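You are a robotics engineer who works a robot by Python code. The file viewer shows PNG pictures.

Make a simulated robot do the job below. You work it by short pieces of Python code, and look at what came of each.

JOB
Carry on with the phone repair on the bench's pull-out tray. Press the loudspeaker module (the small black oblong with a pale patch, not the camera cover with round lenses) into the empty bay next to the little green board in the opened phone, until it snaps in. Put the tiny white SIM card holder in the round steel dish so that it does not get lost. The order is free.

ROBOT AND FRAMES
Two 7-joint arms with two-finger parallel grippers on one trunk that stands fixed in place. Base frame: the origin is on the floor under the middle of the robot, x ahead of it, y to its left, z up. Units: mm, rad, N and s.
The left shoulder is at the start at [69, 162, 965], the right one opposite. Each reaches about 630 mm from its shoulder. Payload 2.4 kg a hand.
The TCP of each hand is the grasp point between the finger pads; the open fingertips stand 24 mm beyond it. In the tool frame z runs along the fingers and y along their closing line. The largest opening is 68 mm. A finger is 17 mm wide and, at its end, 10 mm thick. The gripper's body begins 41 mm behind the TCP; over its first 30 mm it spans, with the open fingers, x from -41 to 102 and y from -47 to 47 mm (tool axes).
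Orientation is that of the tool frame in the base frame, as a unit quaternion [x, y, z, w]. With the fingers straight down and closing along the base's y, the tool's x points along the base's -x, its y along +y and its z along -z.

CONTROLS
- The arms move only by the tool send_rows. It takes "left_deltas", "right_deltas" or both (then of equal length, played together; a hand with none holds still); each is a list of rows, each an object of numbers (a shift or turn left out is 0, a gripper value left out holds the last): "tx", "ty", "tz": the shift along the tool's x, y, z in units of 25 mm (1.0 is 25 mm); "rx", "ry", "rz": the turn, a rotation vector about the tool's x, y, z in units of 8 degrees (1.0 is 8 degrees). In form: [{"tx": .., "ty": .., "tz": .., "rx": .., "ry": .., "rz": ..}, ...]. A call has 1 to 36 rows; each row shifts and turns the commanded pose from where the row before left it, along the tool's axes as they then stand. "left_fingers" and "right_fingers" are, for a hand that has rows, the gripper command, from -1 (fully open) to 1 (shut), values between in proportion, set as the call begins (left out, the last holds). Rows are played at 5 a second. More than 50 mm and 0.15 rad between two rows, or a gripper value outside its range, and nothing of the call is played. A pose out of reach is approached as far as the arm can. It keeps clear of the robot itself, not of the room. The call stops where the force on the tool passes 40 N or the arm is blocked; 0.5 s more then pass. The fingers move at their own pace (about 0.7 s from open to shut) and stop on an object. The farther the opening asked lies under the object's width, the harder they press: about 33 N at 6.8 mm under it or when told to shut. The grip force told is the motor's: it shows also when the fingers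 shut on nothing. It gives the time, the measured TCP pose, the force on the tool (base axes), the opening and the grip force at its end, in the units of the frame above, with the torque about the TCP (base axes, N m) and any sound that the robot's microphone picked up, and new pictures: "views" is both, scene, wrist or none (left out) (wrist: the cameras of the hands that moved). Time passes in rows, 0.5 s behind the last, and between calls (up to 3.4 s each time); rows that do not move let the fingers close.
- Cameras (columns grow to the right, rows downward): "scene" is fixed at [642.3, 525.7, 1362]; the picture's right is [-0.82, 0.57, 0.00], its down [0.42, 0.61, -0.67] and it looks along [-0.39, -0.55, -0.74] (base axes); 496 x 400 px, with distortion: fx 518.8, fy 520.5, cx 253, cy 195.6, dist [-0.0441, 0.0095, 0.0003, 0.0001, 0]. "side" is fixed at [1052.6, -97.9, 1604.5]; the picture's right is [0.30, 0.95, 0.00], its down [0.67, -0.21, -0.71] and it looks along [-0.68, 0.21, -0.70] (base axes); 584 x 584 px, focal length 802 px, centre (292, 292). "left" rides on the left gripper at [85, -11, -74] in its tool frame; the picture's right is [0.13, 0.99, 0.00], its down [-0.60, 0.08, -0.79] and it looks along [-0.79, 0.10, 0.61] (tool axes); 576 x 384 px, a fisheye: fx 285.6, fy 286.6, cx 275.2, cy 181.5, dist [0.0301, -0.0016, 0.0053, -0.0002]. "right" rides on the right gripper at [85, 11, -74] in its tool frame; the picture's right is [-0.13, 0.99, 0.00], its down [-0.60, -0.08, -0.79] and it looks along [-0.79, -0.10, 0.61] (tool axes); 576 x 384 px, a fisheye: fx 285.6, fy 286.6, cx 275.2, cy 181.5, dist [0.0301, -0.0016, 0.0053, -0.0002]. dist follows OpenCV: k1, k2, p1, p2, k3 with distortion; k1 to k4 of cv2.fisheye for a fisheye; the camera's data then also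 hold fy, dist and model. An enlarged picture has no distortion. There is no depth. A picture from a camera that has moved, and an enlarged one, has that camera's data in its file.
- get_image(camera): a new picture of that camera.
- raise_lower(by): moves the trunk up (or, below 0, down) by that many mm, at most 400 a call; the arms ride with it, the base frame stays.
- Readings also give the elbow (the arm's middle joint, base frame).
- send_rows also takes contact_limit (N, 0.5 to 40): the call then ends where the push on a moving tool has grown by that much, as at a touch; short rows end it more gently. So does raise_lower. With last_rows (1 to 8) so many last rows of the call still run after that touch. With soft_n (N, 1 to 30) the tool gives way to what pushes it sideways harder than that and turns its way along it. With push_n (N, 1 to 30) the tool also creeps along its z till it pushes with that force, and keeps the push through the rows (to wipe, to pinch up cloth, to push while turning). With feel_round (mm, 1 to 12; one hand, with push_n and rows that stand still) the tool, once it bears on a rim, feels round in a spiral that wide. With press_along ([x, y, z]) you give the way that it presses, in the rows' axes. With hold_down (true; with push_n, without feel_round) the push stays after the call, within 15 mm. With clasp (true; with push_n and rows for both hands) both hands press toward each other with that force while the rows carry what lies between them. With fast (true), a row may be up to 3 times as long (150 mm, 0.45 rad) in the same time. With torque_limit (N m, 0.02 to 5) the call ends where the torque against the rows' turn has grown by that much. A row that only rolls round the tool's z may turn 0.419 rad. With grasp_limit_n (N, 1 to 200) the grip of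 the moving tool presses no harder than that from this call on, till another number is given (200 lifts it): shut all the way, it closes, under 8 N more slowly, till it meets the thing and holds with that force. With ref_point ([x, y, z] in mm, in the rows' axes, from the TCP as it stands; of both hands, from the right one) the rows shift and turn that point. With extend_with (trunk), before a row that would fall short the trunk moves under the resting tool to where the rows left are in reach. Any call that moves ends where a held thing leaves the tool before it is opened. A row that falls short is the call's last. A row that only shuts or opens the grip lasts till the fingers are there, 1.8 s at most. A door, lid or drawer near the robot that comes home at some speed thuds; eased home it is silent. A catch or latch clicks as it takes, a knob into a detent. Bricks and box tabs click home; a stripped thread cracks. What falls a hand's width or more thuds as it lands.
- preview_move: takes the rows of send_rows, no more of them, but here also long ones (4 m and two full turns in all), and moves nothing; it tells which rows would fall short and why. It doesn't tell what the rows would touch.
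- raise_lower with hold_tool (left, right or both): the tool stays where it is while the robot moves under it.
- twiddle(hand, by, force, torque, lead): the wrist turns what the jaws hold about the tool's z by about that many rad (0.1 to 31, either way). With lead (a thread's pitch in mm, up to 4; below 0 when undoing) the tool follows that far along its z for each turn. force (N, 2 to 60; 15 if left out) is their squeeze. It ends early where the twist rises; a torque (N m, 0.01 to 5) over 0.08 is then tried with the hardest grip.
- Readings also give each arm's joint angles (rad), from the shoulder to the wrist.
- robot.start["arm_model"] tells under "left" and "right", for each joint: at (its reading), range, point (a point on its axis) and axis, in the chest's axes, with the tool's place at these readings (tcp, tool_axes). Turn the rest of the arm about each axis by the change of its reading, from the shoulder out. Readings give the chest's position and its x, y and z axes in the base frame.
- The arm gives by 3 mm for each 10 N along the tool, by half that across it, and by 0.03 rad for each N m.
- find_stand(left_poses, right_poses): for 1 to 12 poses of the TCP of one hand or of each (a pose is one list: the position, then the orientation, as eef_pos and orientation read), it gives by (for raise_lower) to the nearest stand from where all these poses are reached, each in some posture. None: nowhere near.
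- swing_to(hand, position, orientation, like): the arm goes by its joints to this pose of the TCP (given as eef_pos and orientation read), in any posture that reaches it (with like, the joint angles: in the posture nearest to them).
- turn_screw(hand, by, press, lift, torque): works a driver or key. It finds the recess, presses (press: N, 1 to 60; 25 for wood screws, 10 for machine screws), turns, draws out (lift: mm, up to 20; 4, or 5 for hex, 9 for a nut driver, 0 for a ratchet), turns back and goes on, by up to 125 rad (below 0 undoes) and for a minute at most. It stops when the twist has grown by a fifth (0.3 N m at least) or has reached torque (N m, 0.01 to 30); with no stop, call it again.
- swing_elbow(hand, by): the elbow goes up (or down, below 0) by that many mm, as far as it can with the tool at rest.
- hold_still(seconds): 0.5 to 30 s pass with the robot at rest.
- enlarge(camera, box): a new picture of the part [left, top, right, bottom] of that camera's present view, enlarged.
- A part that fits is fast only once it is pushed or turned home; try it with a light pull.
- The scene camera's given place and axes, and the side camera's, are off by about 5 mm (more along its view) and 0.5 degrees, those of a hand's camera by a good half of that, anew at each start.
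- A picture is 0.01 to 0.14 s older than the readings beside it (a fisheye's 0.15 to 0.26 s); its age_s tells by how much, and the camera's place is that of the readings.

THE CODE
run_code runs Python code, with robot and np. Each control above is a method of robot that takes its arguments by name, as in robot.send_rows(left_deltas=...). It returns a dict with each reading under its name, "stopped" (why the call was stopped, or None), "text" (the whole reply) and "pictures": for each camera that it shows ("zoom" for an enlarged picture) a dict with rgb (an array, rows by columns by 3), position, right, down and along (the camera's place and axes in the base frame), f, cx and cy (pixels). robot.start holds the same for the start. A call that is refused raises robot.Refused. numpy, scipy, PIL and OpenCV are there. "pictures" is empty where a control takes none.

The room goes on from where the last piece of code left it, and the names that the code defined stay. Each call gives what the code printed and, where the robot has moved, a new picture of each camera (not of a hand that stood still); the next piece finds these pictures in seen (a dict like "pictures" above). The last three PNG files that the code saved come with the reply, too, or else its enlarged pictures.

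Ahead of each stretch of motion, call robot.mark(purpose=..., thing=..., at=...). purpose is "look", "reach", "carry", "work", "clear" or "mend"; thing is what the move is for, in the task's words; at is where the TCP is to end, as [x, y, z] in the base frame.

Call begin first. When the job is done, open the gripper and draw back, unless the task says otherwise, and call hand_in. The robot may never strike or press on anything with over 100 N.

Request:
begin()

```text
The code runs in /workdir/runs/start0.
time: 0.0
left_eef_pos: [313.1, 301.1, 887.1]
left_orientation: [0.0, 1.0, -0.001, 0.0]
left_wrist_force: [0.3, 0.1, -0.5]
left_ft_torque: [0.02, -0.01, 0.01]
left_opening: 68.2
left_grip_force: 0.1
left_joint angles: [0.152, 1.993, 0.155, 2.019, 1.991, -1.473, 0.473]
left_elbow: [99.5, 379.9, 1065.7]
right_eef_pos: [326.0, -35.1, 934.2]
right_orientation: [0.001, 1.0, 0.001, 0.001]
right_wrist_force: [-1.1, -0.9, -0.8]
right_ft_torque: [0.0, -0.01, 0.02]
right_opening: 67.9
right_grip_force: 0.0
right_joint angles: [2.082, 0.464, -1.347, 1.89, -1.189, 1.812, -1.634]
right_elbow: [280.8, -245.0, 1037.5]
trunk travel left (down, up): [-181.0, 668.0]
chest position: [53.7, 2.0, 967.5]
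chest axes: [[0.9788, -0.0005, -0.205], [0.0002, 1.0, -0.0015], [0.205, 0.0014, 0.9788]]
at 0 s; pictures: scene, right, left, side
```

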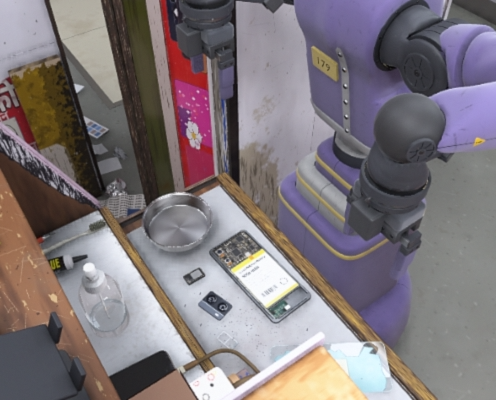

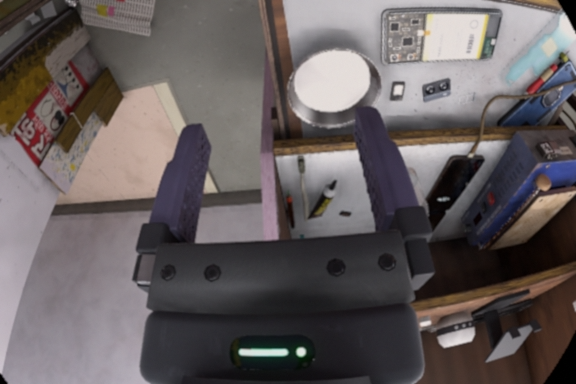

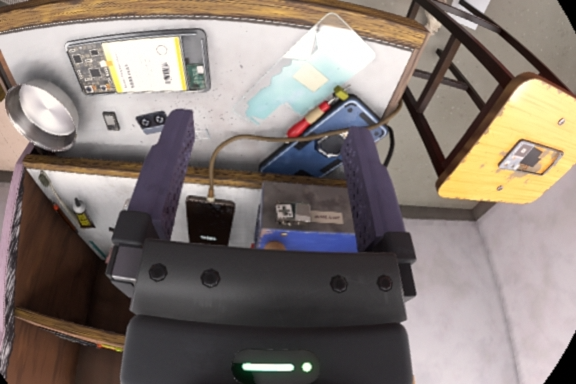

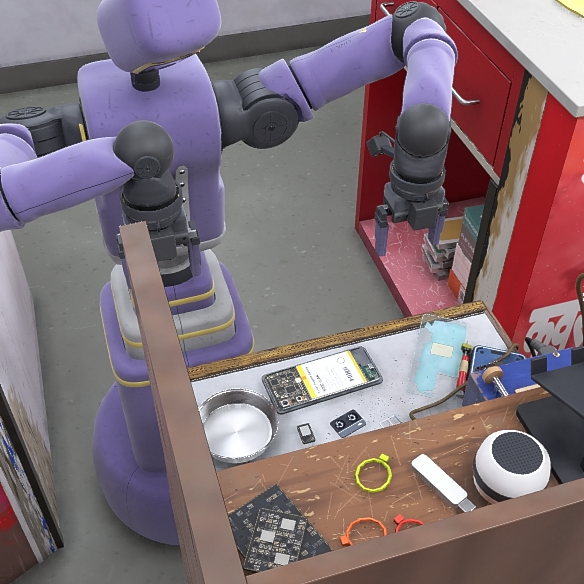

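```python
from PIL import Image
import cv2
print(robot.start.keys())
print(robot.start['arm_model'])
for k,v in robot.start['pictures'].items(): print(k,{a:b for a,b in v.items() if a!='rgb'})
def enl(cam,box,name):
    r=robot.enlarge(camera=cam,box=box)
    p=r['pictures']['zoom']
    Image.fromarray(p['rgb']).save(name+'.png')
    print(name,p['rgb'].shape,{a:b for a,b in p.items() if a!='rgb'})
    return p
zs=enl('scene',[130,180,330,380],'zs')
zd=enl('side',[250,330,430,460],'zd')
zl=enl('left',[50,10,250,170],'zl')
```

```text
dict_keys(['stopped', 'text', 'time', 'left_eef_pos', 'left_orientation', 'left_wrist_force', 'left_ft_torque', 'left_opening', 'left_grip_force', 'left_joint angles', 'left_elbow', 'right_eef_pos', 'right_orientation', 'right_wrist_force', 'right_ft_torque', 'right_opening', 'right_grip_force', 'right_joint angles', 'right_elbow', 'trunk travel left (down, up)', 'chest position', 'chest axes', 'pictures', 'arm_model'])
{'left': {'at': [0.15132, 1.99247, 0.15621, 2.01935, 1.9909, -1.47288, 0.47264], 'range': [[-1.15192, 2.96706], [-0.40143, 2.56563], [-2.56563, 2.56563], [0.03491, 2.51327], [-2.86234, 2.86234], [-2.00713, 2.00713], [-3.00197, 3.00197]], 'point': [[15.1, 99.6, -0.2], [15.0, 160.8, -0.1], [10.4, 226.2, 29.0], [24.7, 377.2, 104.6], [96.7, 366.0, 123.8], [229.9, 298.0, 137.2], [241.4, 298.1, 83.4]], 'axis': [[0.0003, -1.0, -0.0015], [0.9878, 0.0001, 0.1558], [0.0641, -0.9118, -0.4056], [0.294, 0.4056, -0.8655], [-0.8871, 0.4529, -0.0891], [-0.4448, -0.8903, -0.0972], [-0.2094, -0.0021, 0.9778]], 'slides': [False, False, False, False, False, False, False], 'tcp': [264.7, 298.4, -25.2], 'tool_axes': [[-0.9778, 0.0001, -0.2094], [-0.0004, 1.0, 0.0021], [0.2094, 0.0021, -0.9778]]}, 'right': {'at': [2.08148, 0.46373, -1.34739, 1.89072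, -1.18857, 1.81095, -1.6345], 'range': [[-1.15192, 2.96706], [-0.40143, 2.56563], [-2.56563, 2.56563], [0.03491, 2.51327], [-2.86234, 2.86234], [-2.00713, 2.00713], [-3.00197, 3.00197]], 'point': [[15.1, -102.6, -0.5], [15.1, -163.7, -0.6], [71.0, -195.8, 31.0], [208.3, -248.0, 115.4], [230.7, -183.5, 147.4], [232.4, -38.1, 185.0], [244.0, -37.9, 131.2]], 'axis': [[0.0003, -1.0, -0.0015], [0.4932, 0.0014, -0.8699], [0.7782, -0.4477, 0.4404], [-0.5671, -0.1996, 0.7991], [0.0114, 0.9682, 0.2499], [-0.9757, 0.0655, -0.2093], [0.21, 0.0042, -0.9777]], 'slides': [False, False, False, False, False, False, False], 'tcp': [267.3, -37.4, 22.7], 'tool_axes': [[-0.9777, 0.0019, -0.21], [0.001, 1.0, 0.0045], [0.21, 0.0042, -0.9777]]}}
scene {'position': array([ 642.3,  525.7, 1362. ]), 'right': array([-0.8203,  0.572 ,  0.    ]), 'down': array([ 0.4224,  0.6058, -0.6743]), 'along': array([-0.3857, -0.5531, -0.7385]), 'f': 518.8, 'cx': 253.0, 'cy': 195.6, 'fy': 520.5, 'dist': array([-0.0441,  0.0095,  0.0003,  0.0001,  0.    ]), 'model': 'radial', 'age_s': 0.113}
right {'position': array([ 240.7,  -24.1, 1008.1]), 'right': array([1.302e-01, 9.915e-01, 9.000e-04]), 'down': array([ 0.6031, -0.0799,  0.7937]), 'along': array([ 0.787 , -0.1027, -0.6083]), 'f': 285.6, 'cx': 275.2, 'cy': 181.5, 'fy': 286.6, 'dist': array([ 0.0301, -0.0016,  0.0053, -0.0002]), 'model': 'fisheye', 'age_s': 0.246}
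left {'position': array([227.7, 289.8, 960. ]), 'right': array([-1.271e-01,  9.919e-01, -6.000e-04]), 'down': array([0.6043, 0.0779, 0.793 ]), 'along': array([ 0.7865,  0.1004, -0.6094]), 'f': 285.6, 'cx': 275.2, 'cy': 181.5, 'fy': 286.6, 'dist': array([ 0.0301, -0.0016,  0.0053, -0.0002]), 'model': 'fisheye', 'age_s': 0.172}
side {'position': array([1052.6,  -97.9, 1604.5]), 'right': array([0.2975, 0.9547, 0.    ]), 'down': array([ 0.6712, -0.2092, -0.7111]), 'along': array([-0.6789,  0.2116, -0.7031]), 'f': 802.3, 'cx': 292.0, 'cy': 292.0, 'age_s': 0.088}
zs (394, 496, 3) {'position': array([ 642.3,  525.7, 1362. ]), 'right': array([-0.8203,  0.572 ,  0.    ]), 'down': array([ 0.4224,  0.6058, -0.6743]), 'along': array([-0.3857, -0.5531, -0.7385]), 'f': 1018.5, 'cx': 293.5, 'cy': 30.6, 'age_s': 0.113}
zd (584, 584, 3) {'position': array([1052.6,  -97.9, 1604.5]), 'right': array([0.2975, 0.9547, 0.    ]), 'down': array([ 0.6712, -0.2092, -0.7111]), 'along': array([-0.6789,  0.2116, -0.7031]), 'f': 2602.9, 'cx': 136.3, 'cy': -42.2, 'age_s': 0.088}
zl (576, 576, 3) {'position': array([227.7, 289.8, 960. ]), 'right': array([-1.271e-01,  9.919e-01, -6.000e-04]), 'down': array([0.6043, 0.0779, 0.793 ]), 'along': array([ 0.7865,  0.1004, -0.6094]), 'f': 548.2, 'cx': 624.3, 'cy': 535.8, 'age_s': 0.172}
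at 0 s; pictures: zs.png, zd.png, zl.png
```

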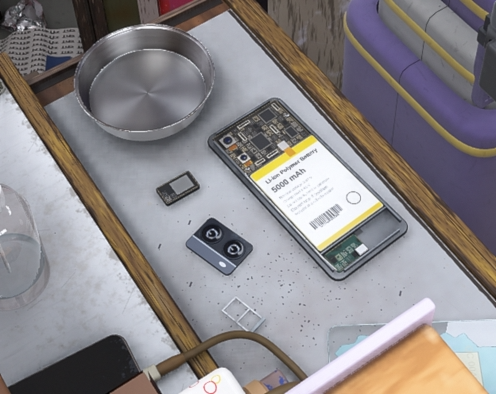

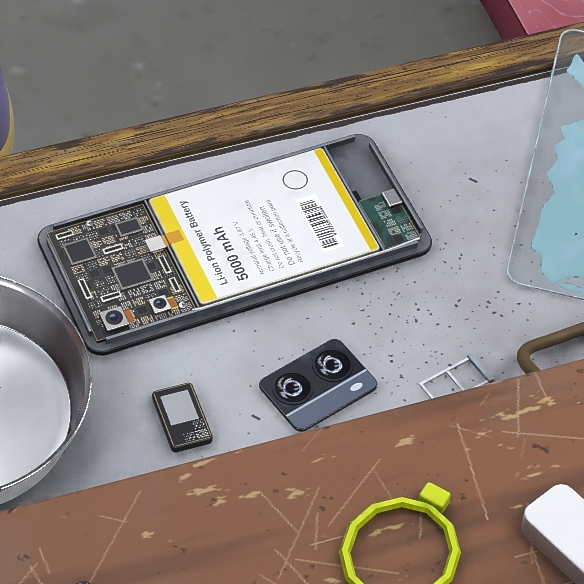

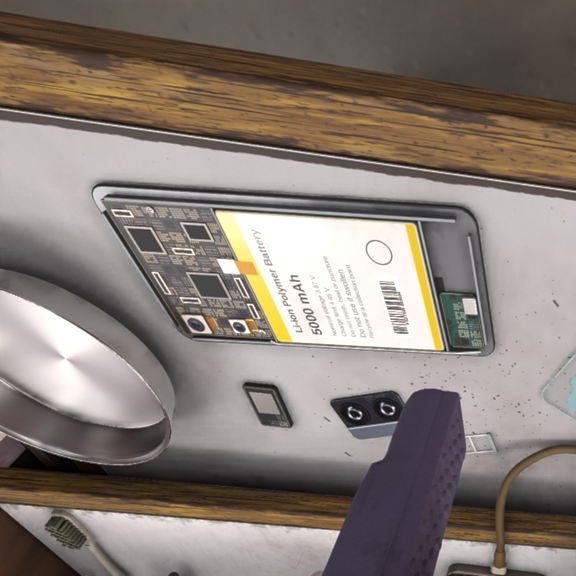

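```python
z1=enl('side',[335,340,395,400],'z1')
z2=enl('scene',[255,270,320,330],'z2')
z3=enl('left',[165,20,225,100],'z3')
```

```text
z1 (584, 584, 3) {'position': array([1052.6,  -97.9, 1604.5]), 'right': array([0.2975, 0.9547, 0.    ]), 'down': array([ 0.6712, -0.2092, -0.7111]), 'along': array([-0.6789,  0.2116, -0.7031]), 'f': 7808.7, 'cx': -418.5, 'cy': -467.2, 'age_s': 0.088}
z2 (394, 496, 3) {'position': array([ 642.3,  525.7, 1362. ]), 'right': array([-0.8203,  0.572 ,  0.    ]), 'down': array([ 0.4224,  0.6058, -0.6743]), 'along': array([-0.3857, -0.5531, -0.7385]), 'f': 3394.3, 'cx': 21.2, 'cy': -485.6, 'age_s': 0.113}
z3 (576, 576, 3) {'position': array([227.7, 289.8, 960. ]), 'right': array([-1.271e-01,  9.919e-01, -6.000e-04]), 'down': array([0.6043, 0.0779, 0.793 ]), 'along': array([ 0.7865,  0.1004, -0.6094]), 'f': 1581.9, 'cx': 788.2, 'cy': 1041.5, 'age_s': 0.172}
at 0 s; pictures: z1.png, z2.png, z3.png
```

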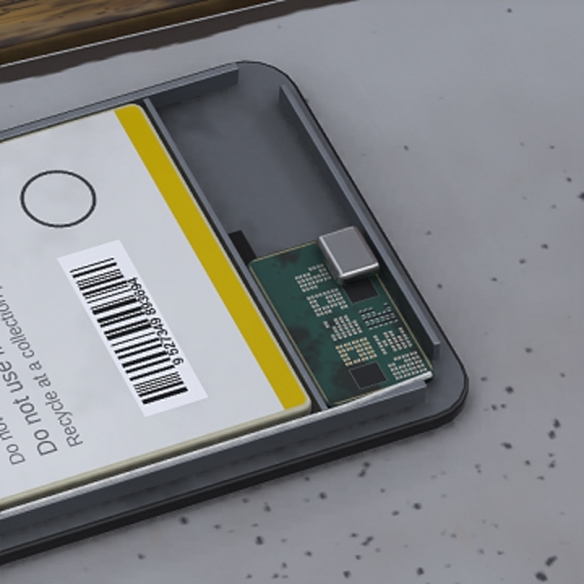

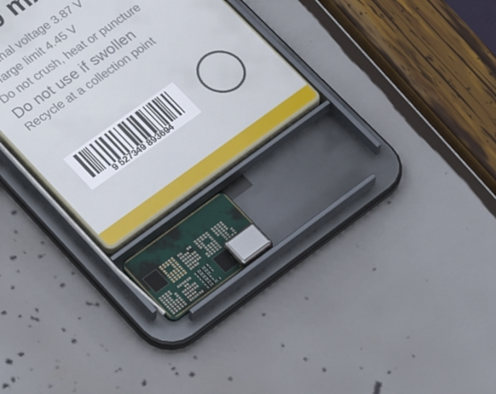

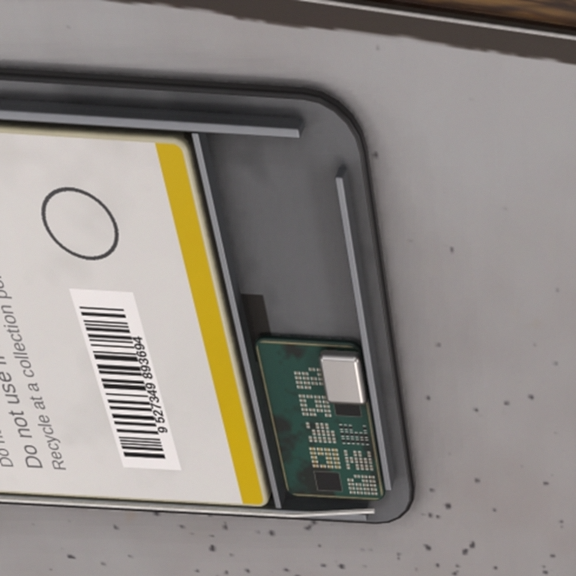

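```python
z4=enl('side',[280,405,340,465],'z4')
z5=enl('scene',[165,250,225,300],'z5')
z6=enl('right',[370,0,510,120],'z6')
```

```text
z4 (584, 584, 3) {'position': array([1052.6,  -97.9, 1604.5]), 'right': array([0.2975, 0.9547, 0.    ]), 'down': array([ 0.6712, -0.2092, -0.7111]), 'along': array([-0.6789,  0.2116, -0.7031]), 'f': 7808.7, 'cx': 116.8, 'cy': -1099.9, 'age_s': 0.088}
z5 (394, 496, 3) {'position': array([ 642.3,  525.7, 1362. ]), 'right': array([-0.8203,  0.572 ,  0.    ]), 'down': array([ 0.4224,  0.6058, -0.6743]), 'along': array([-0.3857, -0.5531, -0.7385]), 'f': 4081.2, 'cx': 705.3, 'cy': -426.9, 'age_s': 0.113}
z6 (576, 576, 3) {'position': array([ 240.7,  -24.1, 1008.1]), 'right': array([1.302e-01, 9.915e-01, 9.000e-04]), 'down': array([ 0.6031, -0.0799,  0.7937]), 'along': array([ 0.787 , -0.1027, -0.6083]), 'f': 643.3, 'cx': -224.4, 'cy': 668.4, 'age_s': 0.246}
at 0 s; pictures: z4.png, z5.png, z6.png
```

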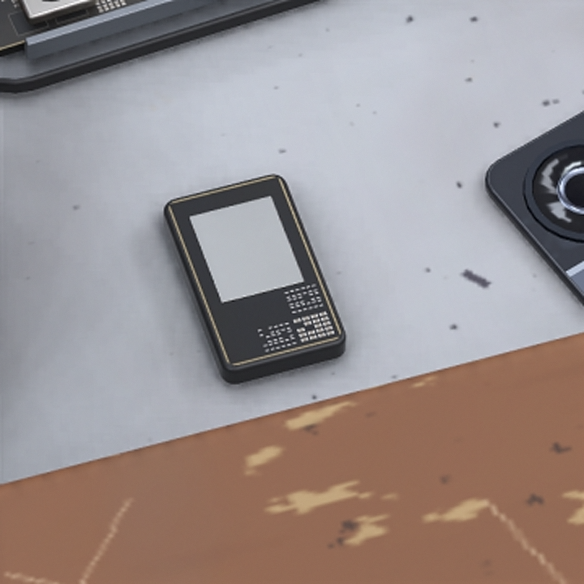

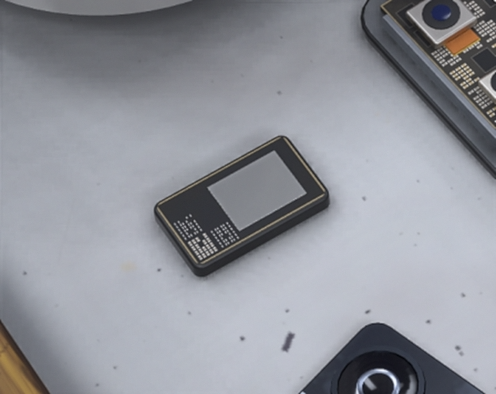

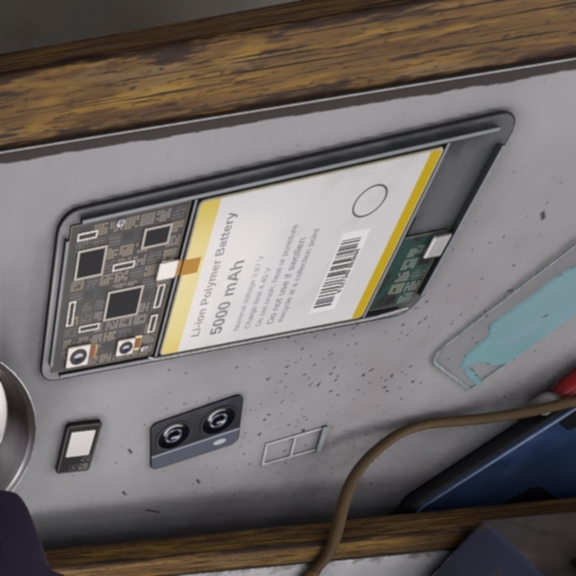

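```python
def ray(p,u,v):
    d=p['along']+p['right']*(u-p['cx'])/p['f']+p['down']*(v-p['cy'])/p.get('fy',p['f'])
    return p['position'],d/np.linalg.norm(d)
def tri(obs):
    A=np.zeros((3,3));b=np.zeros(3);R=[]
    for p,u,v in obs:
        o,d=ray(p,u,v);M=np.eye(3)-np.outer(d,d);A+=M;b+=M@o;R.append((o,M))
    X=np.linalg.solve(A,b)
    return X.round(1),[round(float(np.linalg.norm(M@(X-o))),1) for o,M in R]
def onz(p,u,v,z):
    o,d=ray(p,u,v);return o+d*(z-o[2])/d[2]
def proj(p,X):
    d=np.array(X)-p['position'];w=d@p['along']
    return np.array([p['cx']+p['f']*(d@p['right'])/w,p['cy']+p['f']*(d@p['down'])/w])
print('patch',tri([(z4,247,248),(z5,257,190),(z6,80,444),(zl,265,403)]),tri([(z6,80,444),(zl,265,403)]))
print('circle',tri([(z1,58,199),(z2,221,72),(z6,370,201),(z3,80,223)]),tri([(z6,370,201),(z3,80,223)]))
print('usb',tri([(z1,348,251),(z2,248,243),(z6,436,246),(z3,343,380)]),tri([(z6,436,246),(z3,343,380)]))
print('sim',tri([(zs,243,315),(z6,294,445)]))
z7=enl('scene',[205,320,255,360],'z7')
z8=enl('right',[445,70,490,105],'z8')
z9=enl('left',[180,115,225,155],'z9')
```

```text
patch (array([455.6, 111.2, 708. ]), [7.7, 7.7, 2.1, 0.4]) (array([457.2, 109.9, 706.8]), [0.7, 0.7])
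circle (array([356.8, 197.1, 711.2]), [8.1, 7.6, 2.9, 1.0]) (array([358.5, 195.4, 709.6]), [0.4, 0.4])
usb (array([378.2, 234.9, 709.9]), [8.1, 7.6, 3.1, 1.4]) (array([380.2, 233.2, 708. ]), [0.0, 0.0])
sim (array([479.9, 230.2, 698.2]), [0.3, 0.3])
z7 (394, 496, 3) {'position': array([ 642.3,  525.7, 1362. ]), 'right': array([-0.8203,  0.572 ,  0.    ]), 'down': array([ 0.4224,  0.6058, -0.6743]), 'along': array([-0.3857, -0.5531, -0.7385]), 'f': 5073.7, 'cx': 474.0, 'cy': -1215.9, 'age_s': 0.113}
z8 (576, 576, 3) {'position': array([ 240.7,  -24.1, 1008.1]), 'right': array([1.302e-01, 9.915e-01, 9.000e-04]), 'down': array([ 0.6031, -0.0799,  0.7937]), 'along': array([ 0.787 , -0.1027, -0.6083]), 'f': 2023.9, 'cx': -1385.5, 'cy': 1106.1, 'age_s': 0.246}
z9 (576, 576, 3) {'position': array([227.7, 289.8, 960. ]), 'right': array([-1.271e-01,  9.919e-01, -6.000e-04]), 'down': array([0.6043, 0.0779, 0.793 ]), 'along': array([ 0.7865,  0.1004, -0.6094]), 'f': 2148.7, 'cx': 856.1, 'cy': 650.7, 'age_s': 0.172}
at 0 s; pictures: z7.png, z8.png, z9.png
```

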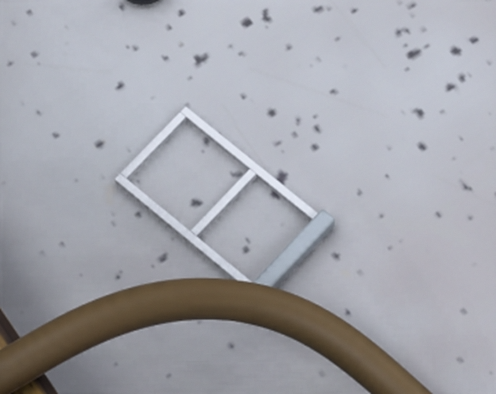

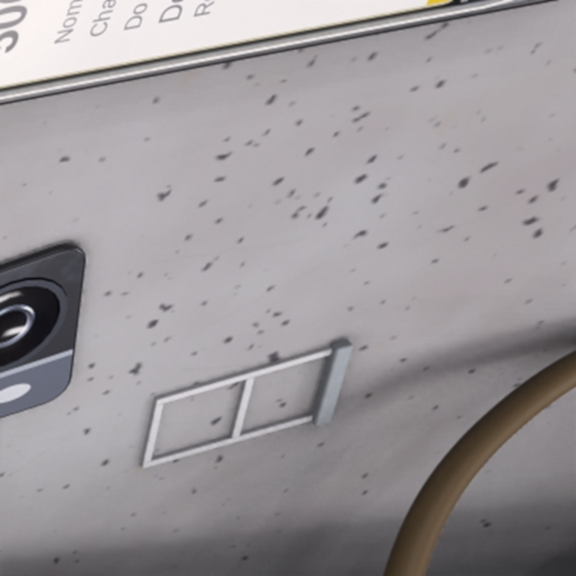

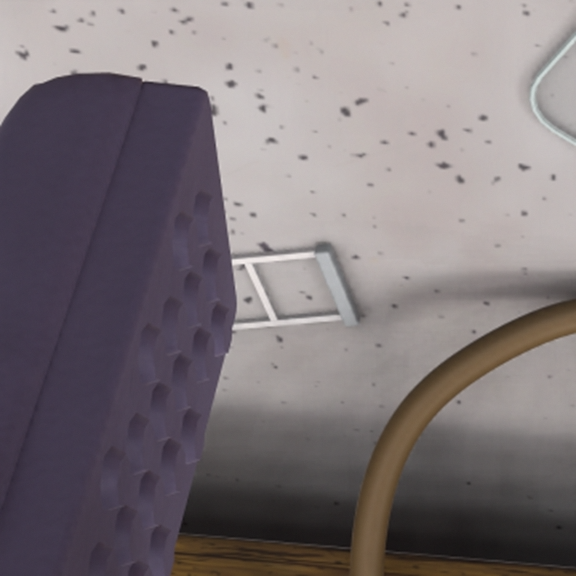

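```python
w1=enl('scene',[0,100,375,400],'w1')
w2=enl('right',[330,0,576,250],'w2')
w3=enl('left',[150,40,430,260],'w3')
```

```text
w1 (394, 496, 3) {'position': array([ 642.3,  525.7, 1362. ]), 'right': array([-0.8203,  0.572 ,  0.    ]), 'down': array([ 0.4224,  0.6058, -0.6743]), 'along': array([-0.3857, -0.5531, -0.7385]), 'f': 674.0, 'cx': 335.0, 'cy': 125.2, 'age_s': 0.113}
w2 (576, 576, 3) {'position': array([ 240.7,  -24.1, 1008.1]), 'right': array([1.302e-01, 9.915e-01, 9.000e-04]), 'down': array([ 0.6031, -0.0799,  0.7937]), 'along': array([ 0.787 , -0.1027, -0.6083]), 'f': 228.4, 'cx': 86.1, 'cy': 489.5, 'age_s': 0.246}
w3 (576, 576, 3) {'position': array([227.7, 289.8, 960. ]), 'right': array([-1.271e-01,  9.919e-01, -6.000e-04]), 'down': array([0.6043, 0.0779, 0.793 ]), 'along': array([ 0.7865,  0.1004, -0.6094]), 'f': 497.8, 'cx': 252.0, 'cy': 358.3, 'age_s': 0.172}
at 0 s; pictures: w1.png, w2.png, w3.png
```

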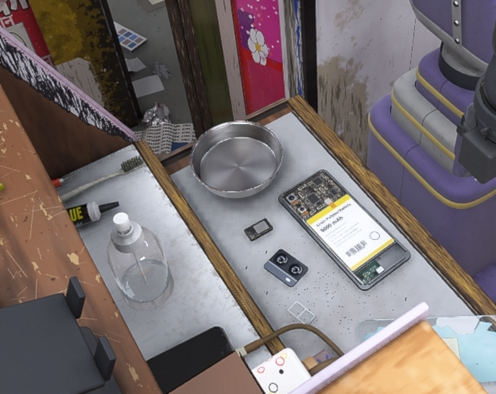

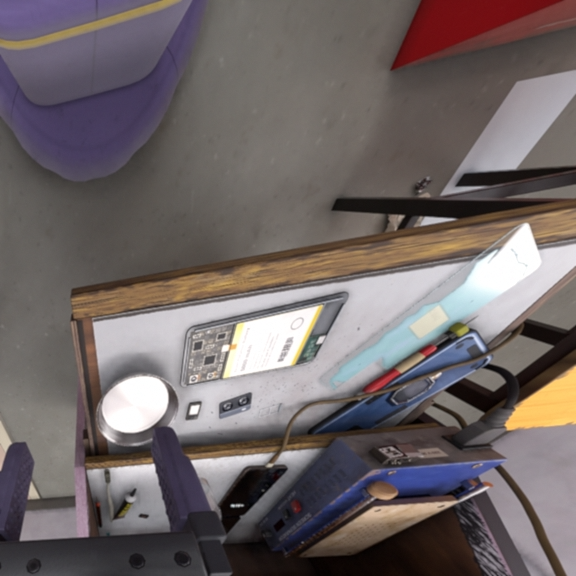

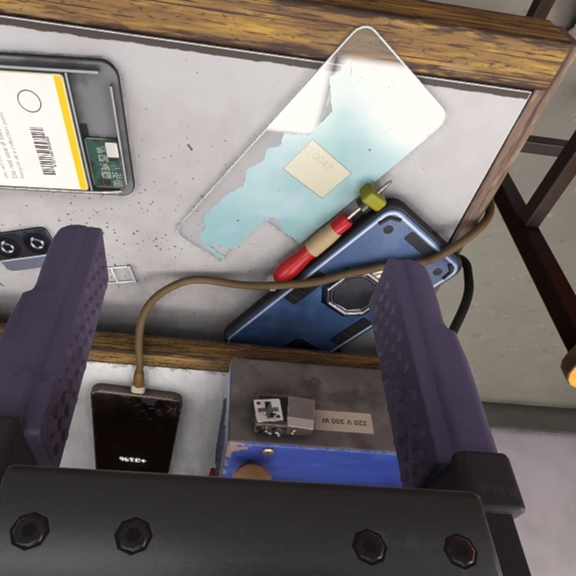

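```python
from scipy.spatial.transform import Rotation as Rot
from scipy.optimize import least_squares
S=robot.start['pictures']
def ray(p,u,v):
    if 'dist' in p:
        K=np.array([[p['f'],0,p['cx']],[0,p['fy'],p['cy']],[0,0,1.]])
        pt=np.array([[[u,v]]],float)
        xy=(cv2.fisheye.undistortPoints(pt,K,p['dist']) if p['model']=='fisheye' else cv2.undistortPoints(pt,K,p['dist']))[0,0]
    else: xy=[(u-p['cx'])/p['f'],(v-p['cy'])/p['f']]
    d=p['along']+p['right']*xy[0]+p['down']*xy[1]
    return p['position'],d/np.linalg.norm(d)
def corr(p,c):
    q=dict(p);R=Rot.from_rotvec(c[3:]).as_matrix()
    q['position']=p['position']+c[:3]
    for k in('right','down','along'):q[k]=R@p[k]
    return q
# cam idx: 0 scene 1 side 2 left 3 right
F={'p1':[(1,z4,190,216),(0,z5,275,151),(3,z6,72,432)],
'p3':[(1,z4,304,280),(0,z5,239,231),(3,z6,88,455)],
'patch':[(1,z4,247,248),(0,z5,257,190),(3,z6,80,444),(2,zl,265,403)],
'circle':[(1,z1,58,199),(0,z2,221,72),(3,z6,370,201),(2,z3,80,223)],
'usb':[(1,z1,348,251),(0,z2,248,243),(3,z6,436,246),(2,z3,343,380)],
'simA':[(0,z7,254,169),(3,z8,248,376),(2,z9,249,260),(1,zd,448,371)],
'simB':[(0,z7,193,237),(3,z8,236,440),(2,z9,276,323)],
'simC':[(0,z7,186,111),(3,z8,158,401),(1,zd,420,384)],
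'simD':[(0,z7,121,179),(3,z8,146,464)],
'lens1':[(0,zs,213,233),(1,zd,292,387),(2,zl,354,411),(3,z6,174,434)],
'lens2':[(0,zs,233,249),(1,zd,333,365),(2,zl,387,409),(3,z6,219,419)],
'pcam':[(0,zs,228,141),(1,zd,115,317),(2,zl,197,326),(3,z6,79,356)],
'plug':[(0,w1,241,352),(3,w2,269,465),(2,w3,138,389)],
}
names=list(F)
X0=np.array([tri([o[1:] for o in F[n]])[0] for n in names])
def res(x):
    C=x[:24].reshape(4,6);X=x[24:].reshape(-1,3);r=[]
    for i in range(4):
        s=1 if i<2 else .55
        r+=list(C[i,:3]/(4*s))+list(C[i,3:]/(0.006*s))
    for n,P in zip(names,X):
        for c,p,u,v in F[n]:
            r+=list((proj(corr(p,C[c]),P)-[u,v])/1.2)
    i=names.index('simA')
    for k in(1,2,3): r.append((X[i,2]-X[i+k,2])/0.1)
    return np.array(r)
sol=least_squares(res,np.r_[np.zeros(24),X0.ravel()],x_scale='jac')
C=sol.x[:24].reshape(4,6);print(C.round(4),sol.cost)
for n,P in zip(names,sol.x[24:].reshape(-1,3)):print(n,P.round(1))
def curve(pa,ca,ptsa,pb,cb,ptsb):
    pa=corr(pa,C[ca]);pb=corr(pb,C[cb]);ptsb=np.array(ptsb,float)
    t=np.linspace(0,len(ptsb)-1,400);B=np.c_[np.interp(t,range(len(ptsb)),ptsb[:,0]),np.interp(t,range(len(ptsb)),ptsb[:,1])]
    for a in ptsa:
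        r=[tri([(pa,*a),(pb,*b)]) for b in B];print('  ',a,min(r,key=lambda z:z[1][0]))
print('cable');curve(w1,0,[(270,337),(285,328),(300,326),(320,334),(335,349)],w3,2,[(138,389),(139,330),(145,310),(160,293),(180,283),(200,280),(240,285),(290,285),(340,275)])
print('cable');curve(w1,0,[(270,337),(285,328),(300,326),(320,334),(335,349)],z6,3,[(312,572),(335,520),(348,485),(370,455),(400,435),(450,422),(520,411),(575,400)])
print('benchtop');curve(S['side'],1,[(230,469),(300,451),(400,425)],w1,0,[(0,90),(147,394),(200,503)])
print('shelf edge');curve(w1,0,[(145,142),(200,220),(270,320)],w2,3,[(60,459),(85,457),(310,435),(400,426)])
print('box',tri([(corr(w3,C[2]),231,360),(corr(w2,C[3]),335,439)]))
print('front rim',tri([(corr(w1,C[0]),300,96),(corr(w2,C[3]),72,290)]))
```

```text
[[-3.9590e-01 -4.1049e+00 -1.1759e+00 -2.5000e-03  2.2000e-03 -1.4000e-03]
 [ 2.2371e+00  1.0767e+00 -1.4511e+00  1.6000e-03 -8.7000e-03  1.8000e-03]
 [ 2.0820e-01  1.7631e+00 -5.0780e-01 -1.0000e-03  1.0000e-04  1.6000e-03]
 [-7.6520e-01 -8.4700e-01  1.3026e+00  7.0000e-04  1.2000e-03 -1.3000e-03]] 12.748707149316697
p1 [451.3 104.5 705.1]
p3 [466.3 116.3 705.4]
patch [458.8 110.4 705.3]
circle [359.1 196.8 707.9]
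usb [380.7 234.9 707.2]
simA [472.  225.1 701.8]
simB [484.8 228.7 701.9]
simC [475.  211.9 701.8]
simD [488.2 215.6 701.8]
lens1 [460.9 159.3 702.4]
lens2 [455.5 179.5 702.7]
pcam [408.5  97.7 707.9]
plug [557.7 244.7 742.7]
cable
   (270, 337) (array([526.2, 246.2, 738.7]), [0.1, 0.1])
   (285, 328) (array([509.5, 247.2, 739.8]), [0.0, 0.0])
   (300, 326) (array([493.5, 248.6, 727.7]), [0.0, 0.0])
   (320, 334) (array([478.3, 261.4, 713.6]), [0.0, 0.0])
   (335, 349) (array([473. , 280.5, 706.3]), [0.0, 0.0])
cable
   (270, 337) (array([526.3, 246.2, 738.9]), [0.1, 0.1])
   (285, 328) (array([508.6, 245.3, 735.6]), [0.0, 0.0])
   (300, 326) (array([493.3, 248.2, 726.8]), [0.0, 0.0])
   (320, 334) (array([478.3, 261.5, 713.7]), [0.0, 0.0])
   (335, 349) (array([473.2, 280.7, 706.9]), [0.1, 0.1])
benchtop
   (230, 469) (array([635. , -22.8, 927.5]), [6.5, 6.5])
   (300, 451) (array([640.9,  42.2, 947.9]), [0.1, 0.1])
   (400, 425) (array([642.6, 145.1, 950.4]), [0.1, 0.1])
shelf edge
   (145, 142) (array([517.7, -72.5, 722.4]), [0.0, 0.0])
   (200, 220) (array([516. ,  73.8, 724. ]), [0.3, 0.3])
   (270, 320) (array([514.4, 224.9, 725.6]), [0.1, 0.1])
box (array([510. , 312.7, 743.7]), [0.1, 0.1])
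front rim (array([300.7, -48.2, 699.4]), [1.4, 1.4])
at 0 s; pictures: none, as the robot has not moved
```

```python
def ortho(p,cx,cy,z,half,n=480,grid=5):
    # picture: right=+y, down=+x
    t=(np.arange(n)-n/2)*2*half/n
    Y,X=np.meshgrid(cy+t,cx+t)
    D=np.stack([X,Y,np.full_like(X,z)],-1)-p['position'];w=D@p['along']
    u=p['cx']+p['f']*(D@p['right'])/w;v=p['cy']+p['f']*(D@p['down'])/w
    im=cv2.remap(np.ascontiguousarray(p['rgb']),u.astype('f4'),v.astype('f4'),cv2.INTER_CUBIC)
    for g in np.arange(np.ceil((cx-half)/grid)*grid,cx+half,grid):
        k=int(round((g-cx)*n/2/half+n/2));cv2.line(im,(0,k),(8,k),(255,0,0));cv2.putText(im,'%d'%g,(10,k+4),0,.35,(255,0,0))
    for g in np.arange(np.ceil((cy-half)/grid)*grid,cy+half,grid):
        k=int(round((g-cy)*n/2/half+n/2));cv2.line(im,(k,0),(k,8),(255,0,0));cv2.putText(im,'%d'%g,(k-10,20),0,.35,(255,0,0))
    return im
def sv(n,*ims): Image.fromarray(np.hstack(ims)).save(n+'.png')
sv('o1',ortho(corr(z3,C[2]),365,230,707,30),ortho(corr(z1,C[1]),365,230,707,30),ortho(corr(z2,C[0]),365,230,707,30))
sv('o2',ortho(corr(z4,C[1]),462,110,705.3,30),ortho(corr(z5,C[0]),462,110,705.3,30),ortho(corr(z8,C[3]),478,227,701.8,30))
zr=enl('right',[280,35,400,135],'zr')
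sv('o3',ortho(corr(zs,C[0]),440,20,725,80,grid=20),ortho(corr(zr,C[3]),440,20,725,80,grid=20),ortho(corr(zl,C[2]),440,20,725,80,grid=20))
sv('o1',np.array(Image.open('o1.png')));sv('o2',np.array(Image.open('o2.png')))
```

```text
zr (576, 576, 3) {'position': array([ 240.7,  -24.1, 1008.1]), 'right': array([1.302e-01, 9.915e-01, 9.000e-04]), 'down': array([ 0.6031, -0.0799,  0.7937]), 'along': array([ 0.787 , -0.1027, -0.6083]), 'f': 1173.1, 'cx': -20.1, 'cy': 732.2, 'age_s': 0.246}
at 0 s; pictures: o3.png, o1.png, o2.png
```

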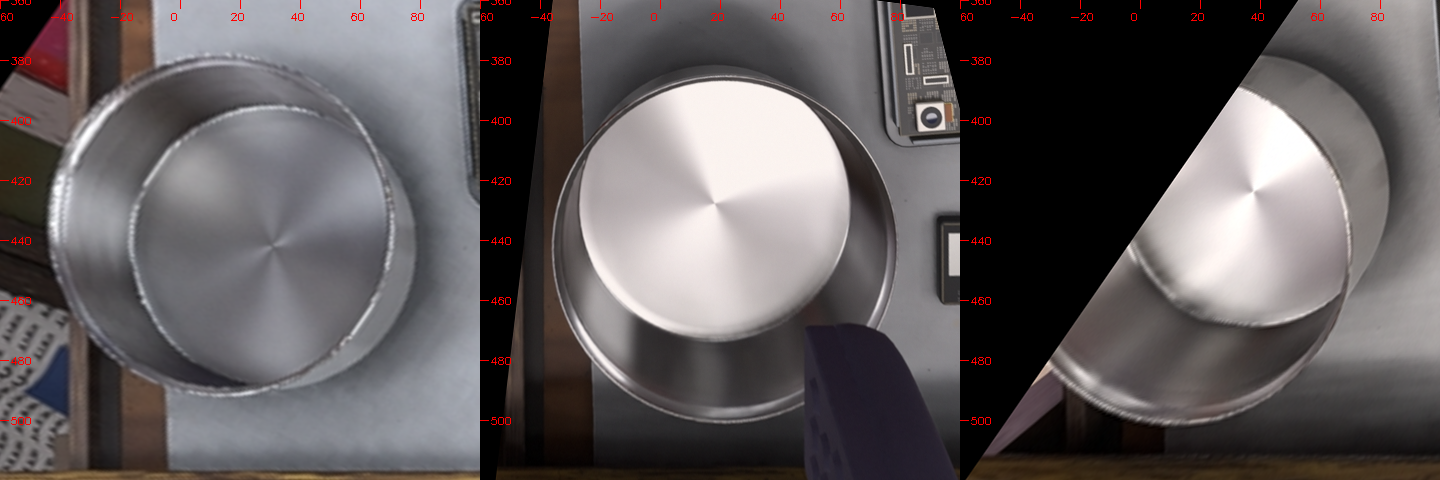

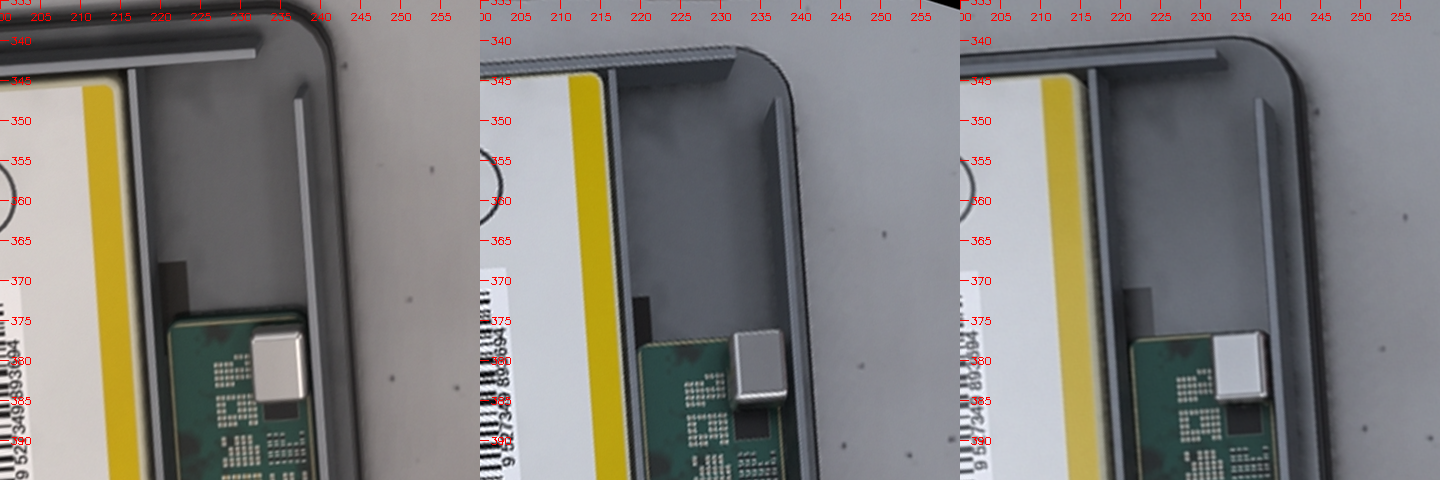

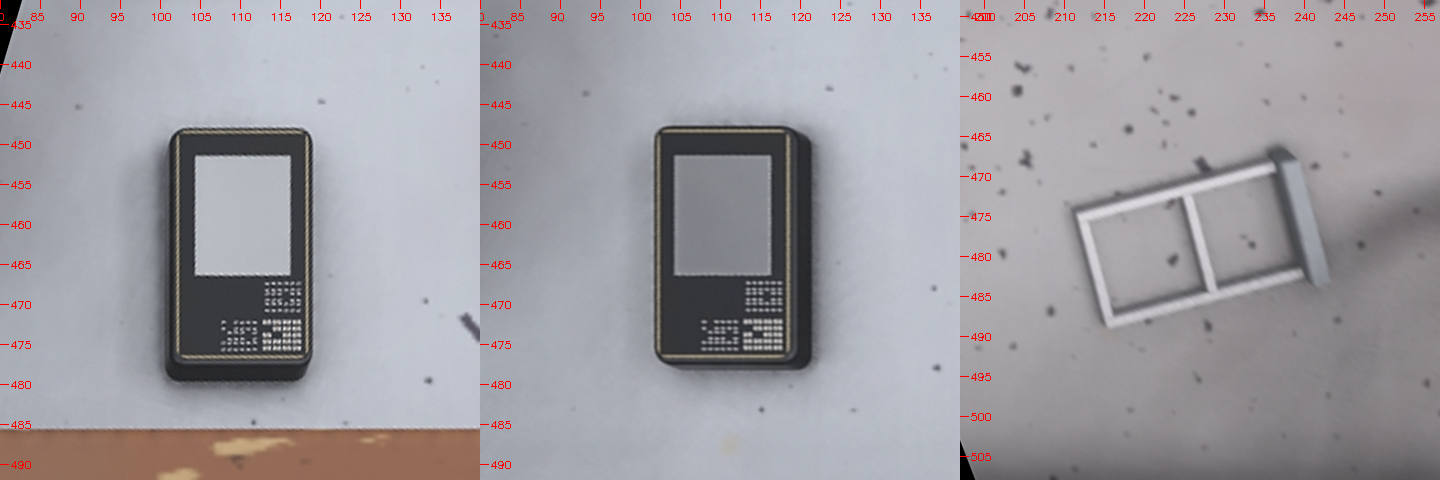

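```python
a1=enl('side',[400,290,584,474],'a1')
a2=enl('right',[440,90,576,260],'a2')
a3=enl('scene',[160,300,400,400],'a3')
```

```text
a1 (584, 584, 3) {'position': array([1052.6,  -97.9, 1604.5]), 'right': array([0.2975, 0.9547, 0.    ]), 'down': array([ 0.6712, -0.2092, -0.7111]), 'along': array([-0.6789,  0.2116, -0.7031]), 'f': 2546.3, 'cx': -342.8, 'cy': 6.3, 'age_s': 0.088}
a2 (576, 576, 3) {'position': array([ 240.7,  -24.1, 1008.1]), 'right': array([1.302e-01, 9.915e-01, 9.000e-04]), 'down': array([ 0.6031, -0.0799,  0.7937]), 'along': array([ 0.787 , -0.1027, -0.6083]), 'f': 542.4, 'cx': -348.9, 'cy': 309.3, 'age_s': 0.246}
a3 (394, 496, 3) {'position': array([ 642.3,  525.7, 1362. ]), 'right': array([-0.8203,  0.572 ,  0.    ]), 'down': array([ 0.4224,  0.6058, -0.6743]), 'along': array([-0.3857, -0.5531, -0.7385]), 'f': 1062.7, 'cx': 191.9, 'cy': -35.2, 'age_s': 0.113}
at 0 s; pictures: a1.png, a2.png, a3.png
```

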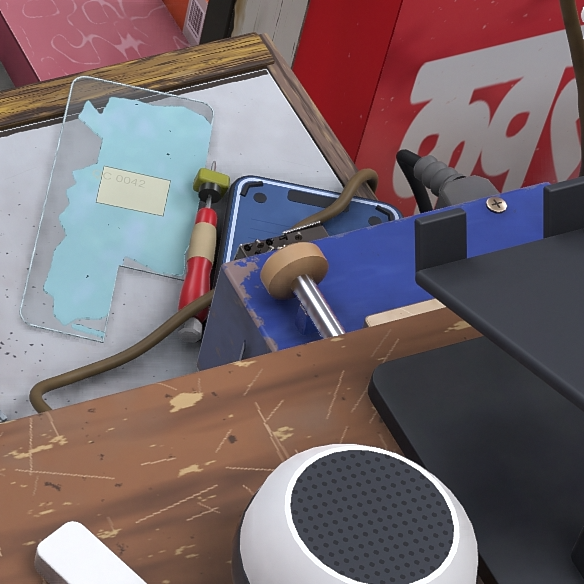

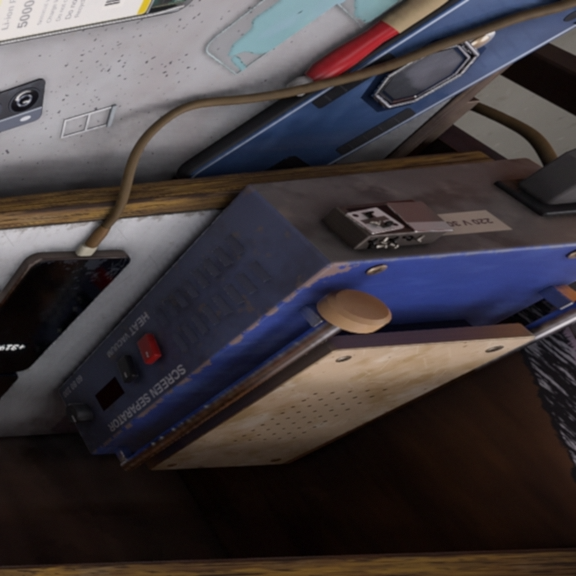

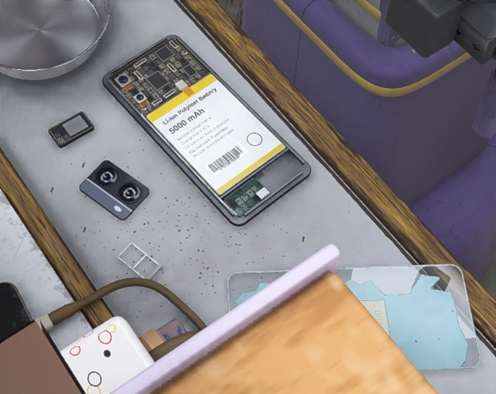

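```python
b1=enl('side',[340,120,490,270],'b1')
b2=enl('scene',[320,140,460,270],'b2')
b3=enl('scene',[160,0,280,110],'b3')
```

```text
b1 (584, 584, 3) {'position': array([1052.6,  -97.9, 1604.5]), 'right': array([0.2975, 0.9547, 0.    ]), 'down': array([ 0.6712, -0.2092, -0.7111]), 'along': array([-0.6789,  0.2116, -0.7031]), 'f': 3123.5, 'cx': -186.9, 'cy': 669.7, 'age_s': 0.088}
b2 (394, 496, 3) {'position': array([ 642.3,  525.7, 1362. ]), 'right': array([-0.8203,  0.572 ,  0.    ]), 'down': array([ 0.4224,  0.6058, -0.6743]), 'along': array([-0.3857, -0.5531, -0.7385]), 'f': 1566.5, 'cx': -168.1, 'cy': 168.6, 'age_s': 0.113}
b3 (394, 496, 3) {'position': array([ 642.3,  525.7, 1362. ]), 'right': array([-0.8203,  0.572 ,  0.    ]), 'down': array([ 0.4224,  0.6058, -0.6743]), 'along': array([-0.3857, -0.5531, -0.7385]), 'f': 1841.8, 'cx': 366.1, 'cy': 697.5, 'age_s': 0.113}
at 0 s; pictures: b1.png, b2.png, b3.png
```

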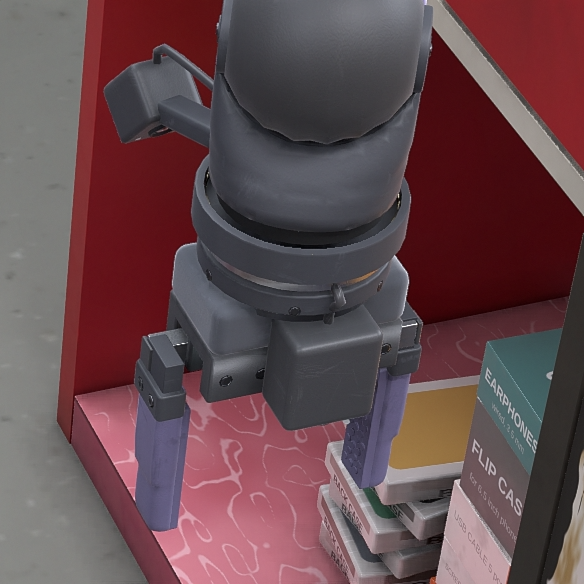

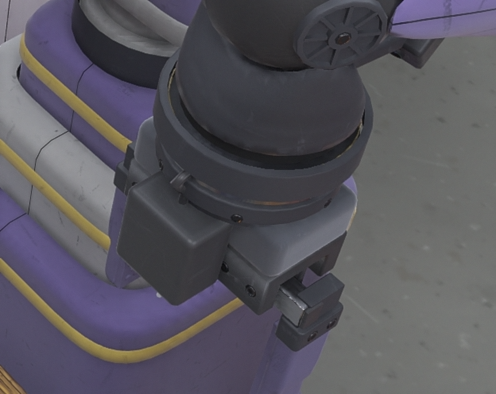

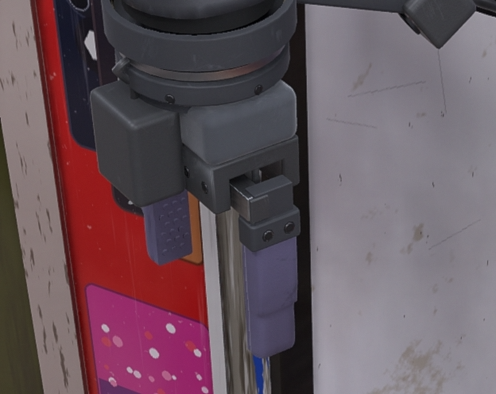

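```python
cc=lambda p,i:corr(p,C[i])
print('box top corner',tri([(cc(a1,1),225,264),(cc(a2,3),330,262),(cc(w3,2),226,443)]))
print('knob',tri([(cc(a1,1),295,270),(cc(a2,3),353,310)]))
print('adapter',tri([(cc(a2,3),374,218),(cc(w3,2),268,412)]))
print('pump',tri([(cc(S['scene'],0),90,272),(cc(S['left'],2),112,229)]))
print('bottle base',onz(cc(w1,0),142,280,733))
print('dish centre',tri([(cc(zs,0),149,92),(cc(zl,2),66,357)]))
a4=enl('left',[330,150,576,384],'a4')
a5=enl('right',[380,120,576,384],'a5')
a6=enl('left',[0,130,200,384],'a6')
# finger tip in tool frame
def pose(r,h='left'): return np.array(r[h+'_eef_pos'],float),Rot.from_quat(r[h+'_orientation'])
P0,R0=pose(robot.start)
for uv in[(207,89),(143,82),(100,72),(40,85)]:
    o,d=ray(cc(z9,2),*uv);o=R0.inv().apply(o-P0);d=R0.inv().apply(d);print(uv,(o+d*(24-o[2])/d[2]).round(1),end=' ')
    o,d=ray(z9,*uv);o=R0.inv().apply(o-P0);d=R0.inv().apply(d);print((o+d*(24-o[2])/d[2]).round(1))
```

```text
box top corner (array([506.4, 312.6, 810.6]), [1.2, 1.7, 1.9])
knob (array([528.5, 330.5, 826.4]), [0.2, 0.2])
adapter (array([492.2, 335.6, 794.1]), [1.6, 1.6])
pump (array([597.4,  89.5, 789.9]), [7.3, 7.3])
bottle base [602.11375269 113.36411717 733.        ]
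dish centre (array([435.9,  20.6, 709.7]), [1.0, 1.0])
a4 (576, 576, 3) {'position': array([227.7, 289.8, 960. ]), 'right': array([-1.271e-01,  9.919e-01, -6.000e-04]), 'down': array([0.6043, 0.0779, 0.793 ]), 'along': array([ 0.7865,  0.1004, -0.6094]), 'f': 248.9, 'cx': 42.0, 'cy': 42.0, 'age_s': 0.172}
a5 (576, 576, 3) {'position': array([ 240.7,  -24.1, 1008.1]), 'right': array([1.302e-01, 9.915e-01, 9.000e-04]), 'down': array([ 0.6031, -0.0799,  0.7937]), 'along': array([ 0.787 , -0.1027, -0.6083]), 'f': 232.1, 'cx': 78.1, 'cy': 78.1, 'age_s': 0.246}
a6 (576, 576, 3) {'position': array([227.7, 289.8, 960. ]), 'right': array([-1.271e-01,  9.919e-01, -6.000e-04]), 'down': array([0.6043, 0.0779, 0.793 ]), 'along': array([ 0.7865,  0.1004, -0.6094]), 'f': 239.8, 'cx': 514.1, 'cy': 61.5, 'age_s': 0.172}
(207, 89) [  6.5 -35.4  24. ] [  6.3 -37.3  24. ]
(143, 82) [  6.5 -38.8  24. ] [  6.4 -40.7  24. ]
(100, 72) [  6.9 -41.   24. ] [  6.7 -43.   24. ]
(40, 85) [  5.6 -44.4  24. ] [  5.4 -46.4  24. ]
at 0 s; pictures: a4.png, a5.png, a6.png
```

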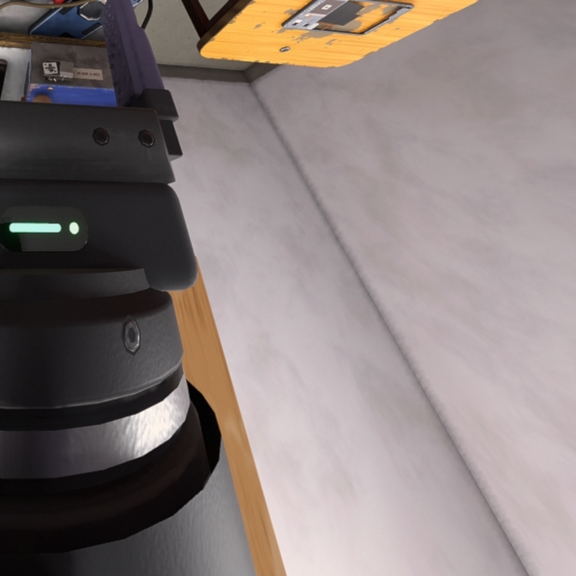

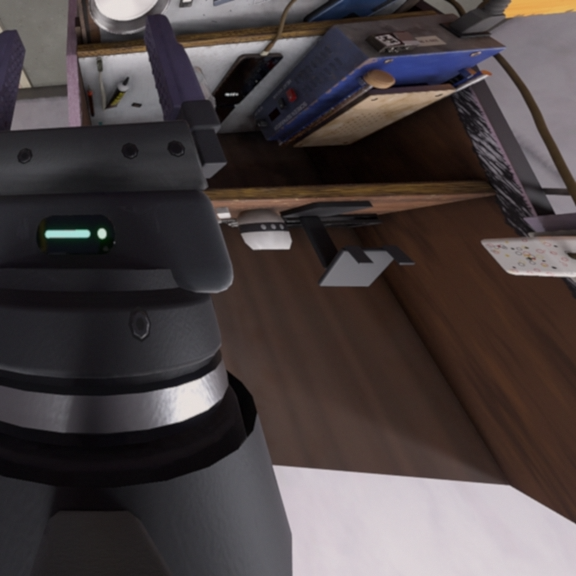

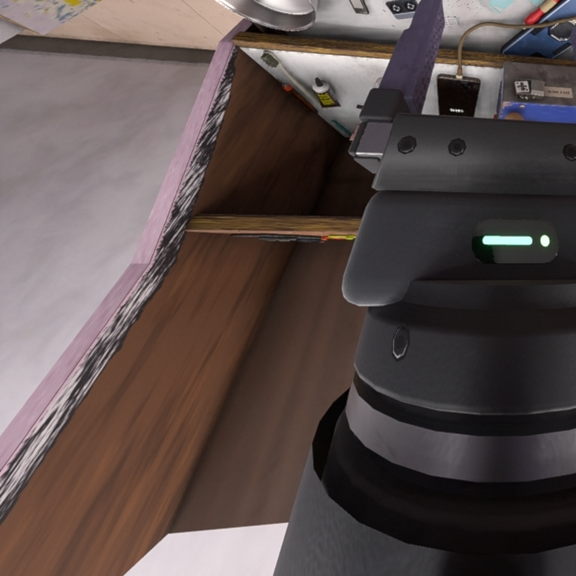

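```python
def Ryaw(deg): return Rot.from_euler('z',deg,degrees=True)*Rot.from_quat([0,1,0,0])
last=robot.start
def rows_from(poses,P,R):
    rows=[]
    for Pn,Rn in poses:
        t=R.inv().apply(Pn-P)/25;r=np.degrees((R.inv()*Rn).as_rotvec())/8
        rows.append(dict(zip(['tx','ty','tz','rx','ry','rz'],map(float,np.r_[t,r]))));P,R=Pn,Rn
    return rows
def path(P,R,Pt,Rt,n,ctrl=(),rs=(0,1)):
    pts=[P]+[np.array(c,float) for c in ctrl]+[np.array(Pt,float)];rv=(R.inv()*Rt).as_rotvec();out=[]
    for i in range(1,n+1):
        u=i/n;s=u*u*(3-2*u);q=pts
        while len(q)>1:q=[a*(1-s)+b*s for a,b in zip(q,q[1:])]
        w=np.clip((u-rs[0])/(rs[1]-rs[0]),0,1);w=w*w*(3-2*w)
        out.append((q[0],R*Rot.from_rotvec(rv*w)))
    return out
def show(r):
    P,R=pose(r);e=(R*Rot.from_quat([0,1,0,0]).inv()).as_euler('zyx',degrees=True)
    print(r['text']);print('yaw/tilts',e.round(2))
def go(Pt,yaw,n,opening=None,ctrl=(),rs=(0,1),still=0,preview=False,**kw):
    global last
    P,R=pose(last);rows=rows_from(path(P,R,Pt,Ryaw(yaw),n,ctrl,rs),P,R)+[{}]*still
    if preview: t=robot.preview_move(left_deltas=rows)['text'];print(t);return t
    if opening is not None: kw['left_fingers']=1-2*opening/68
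    last=robot.send_rows(left_deltas=rows,**kw);show(last);return last
go([478.9,225,752],-75,15,ctrl=[(465,228,830)],rs=(0,.93),preview=True)
```

```text
every row is in reach
at 0 s; pictures: scene, side
```

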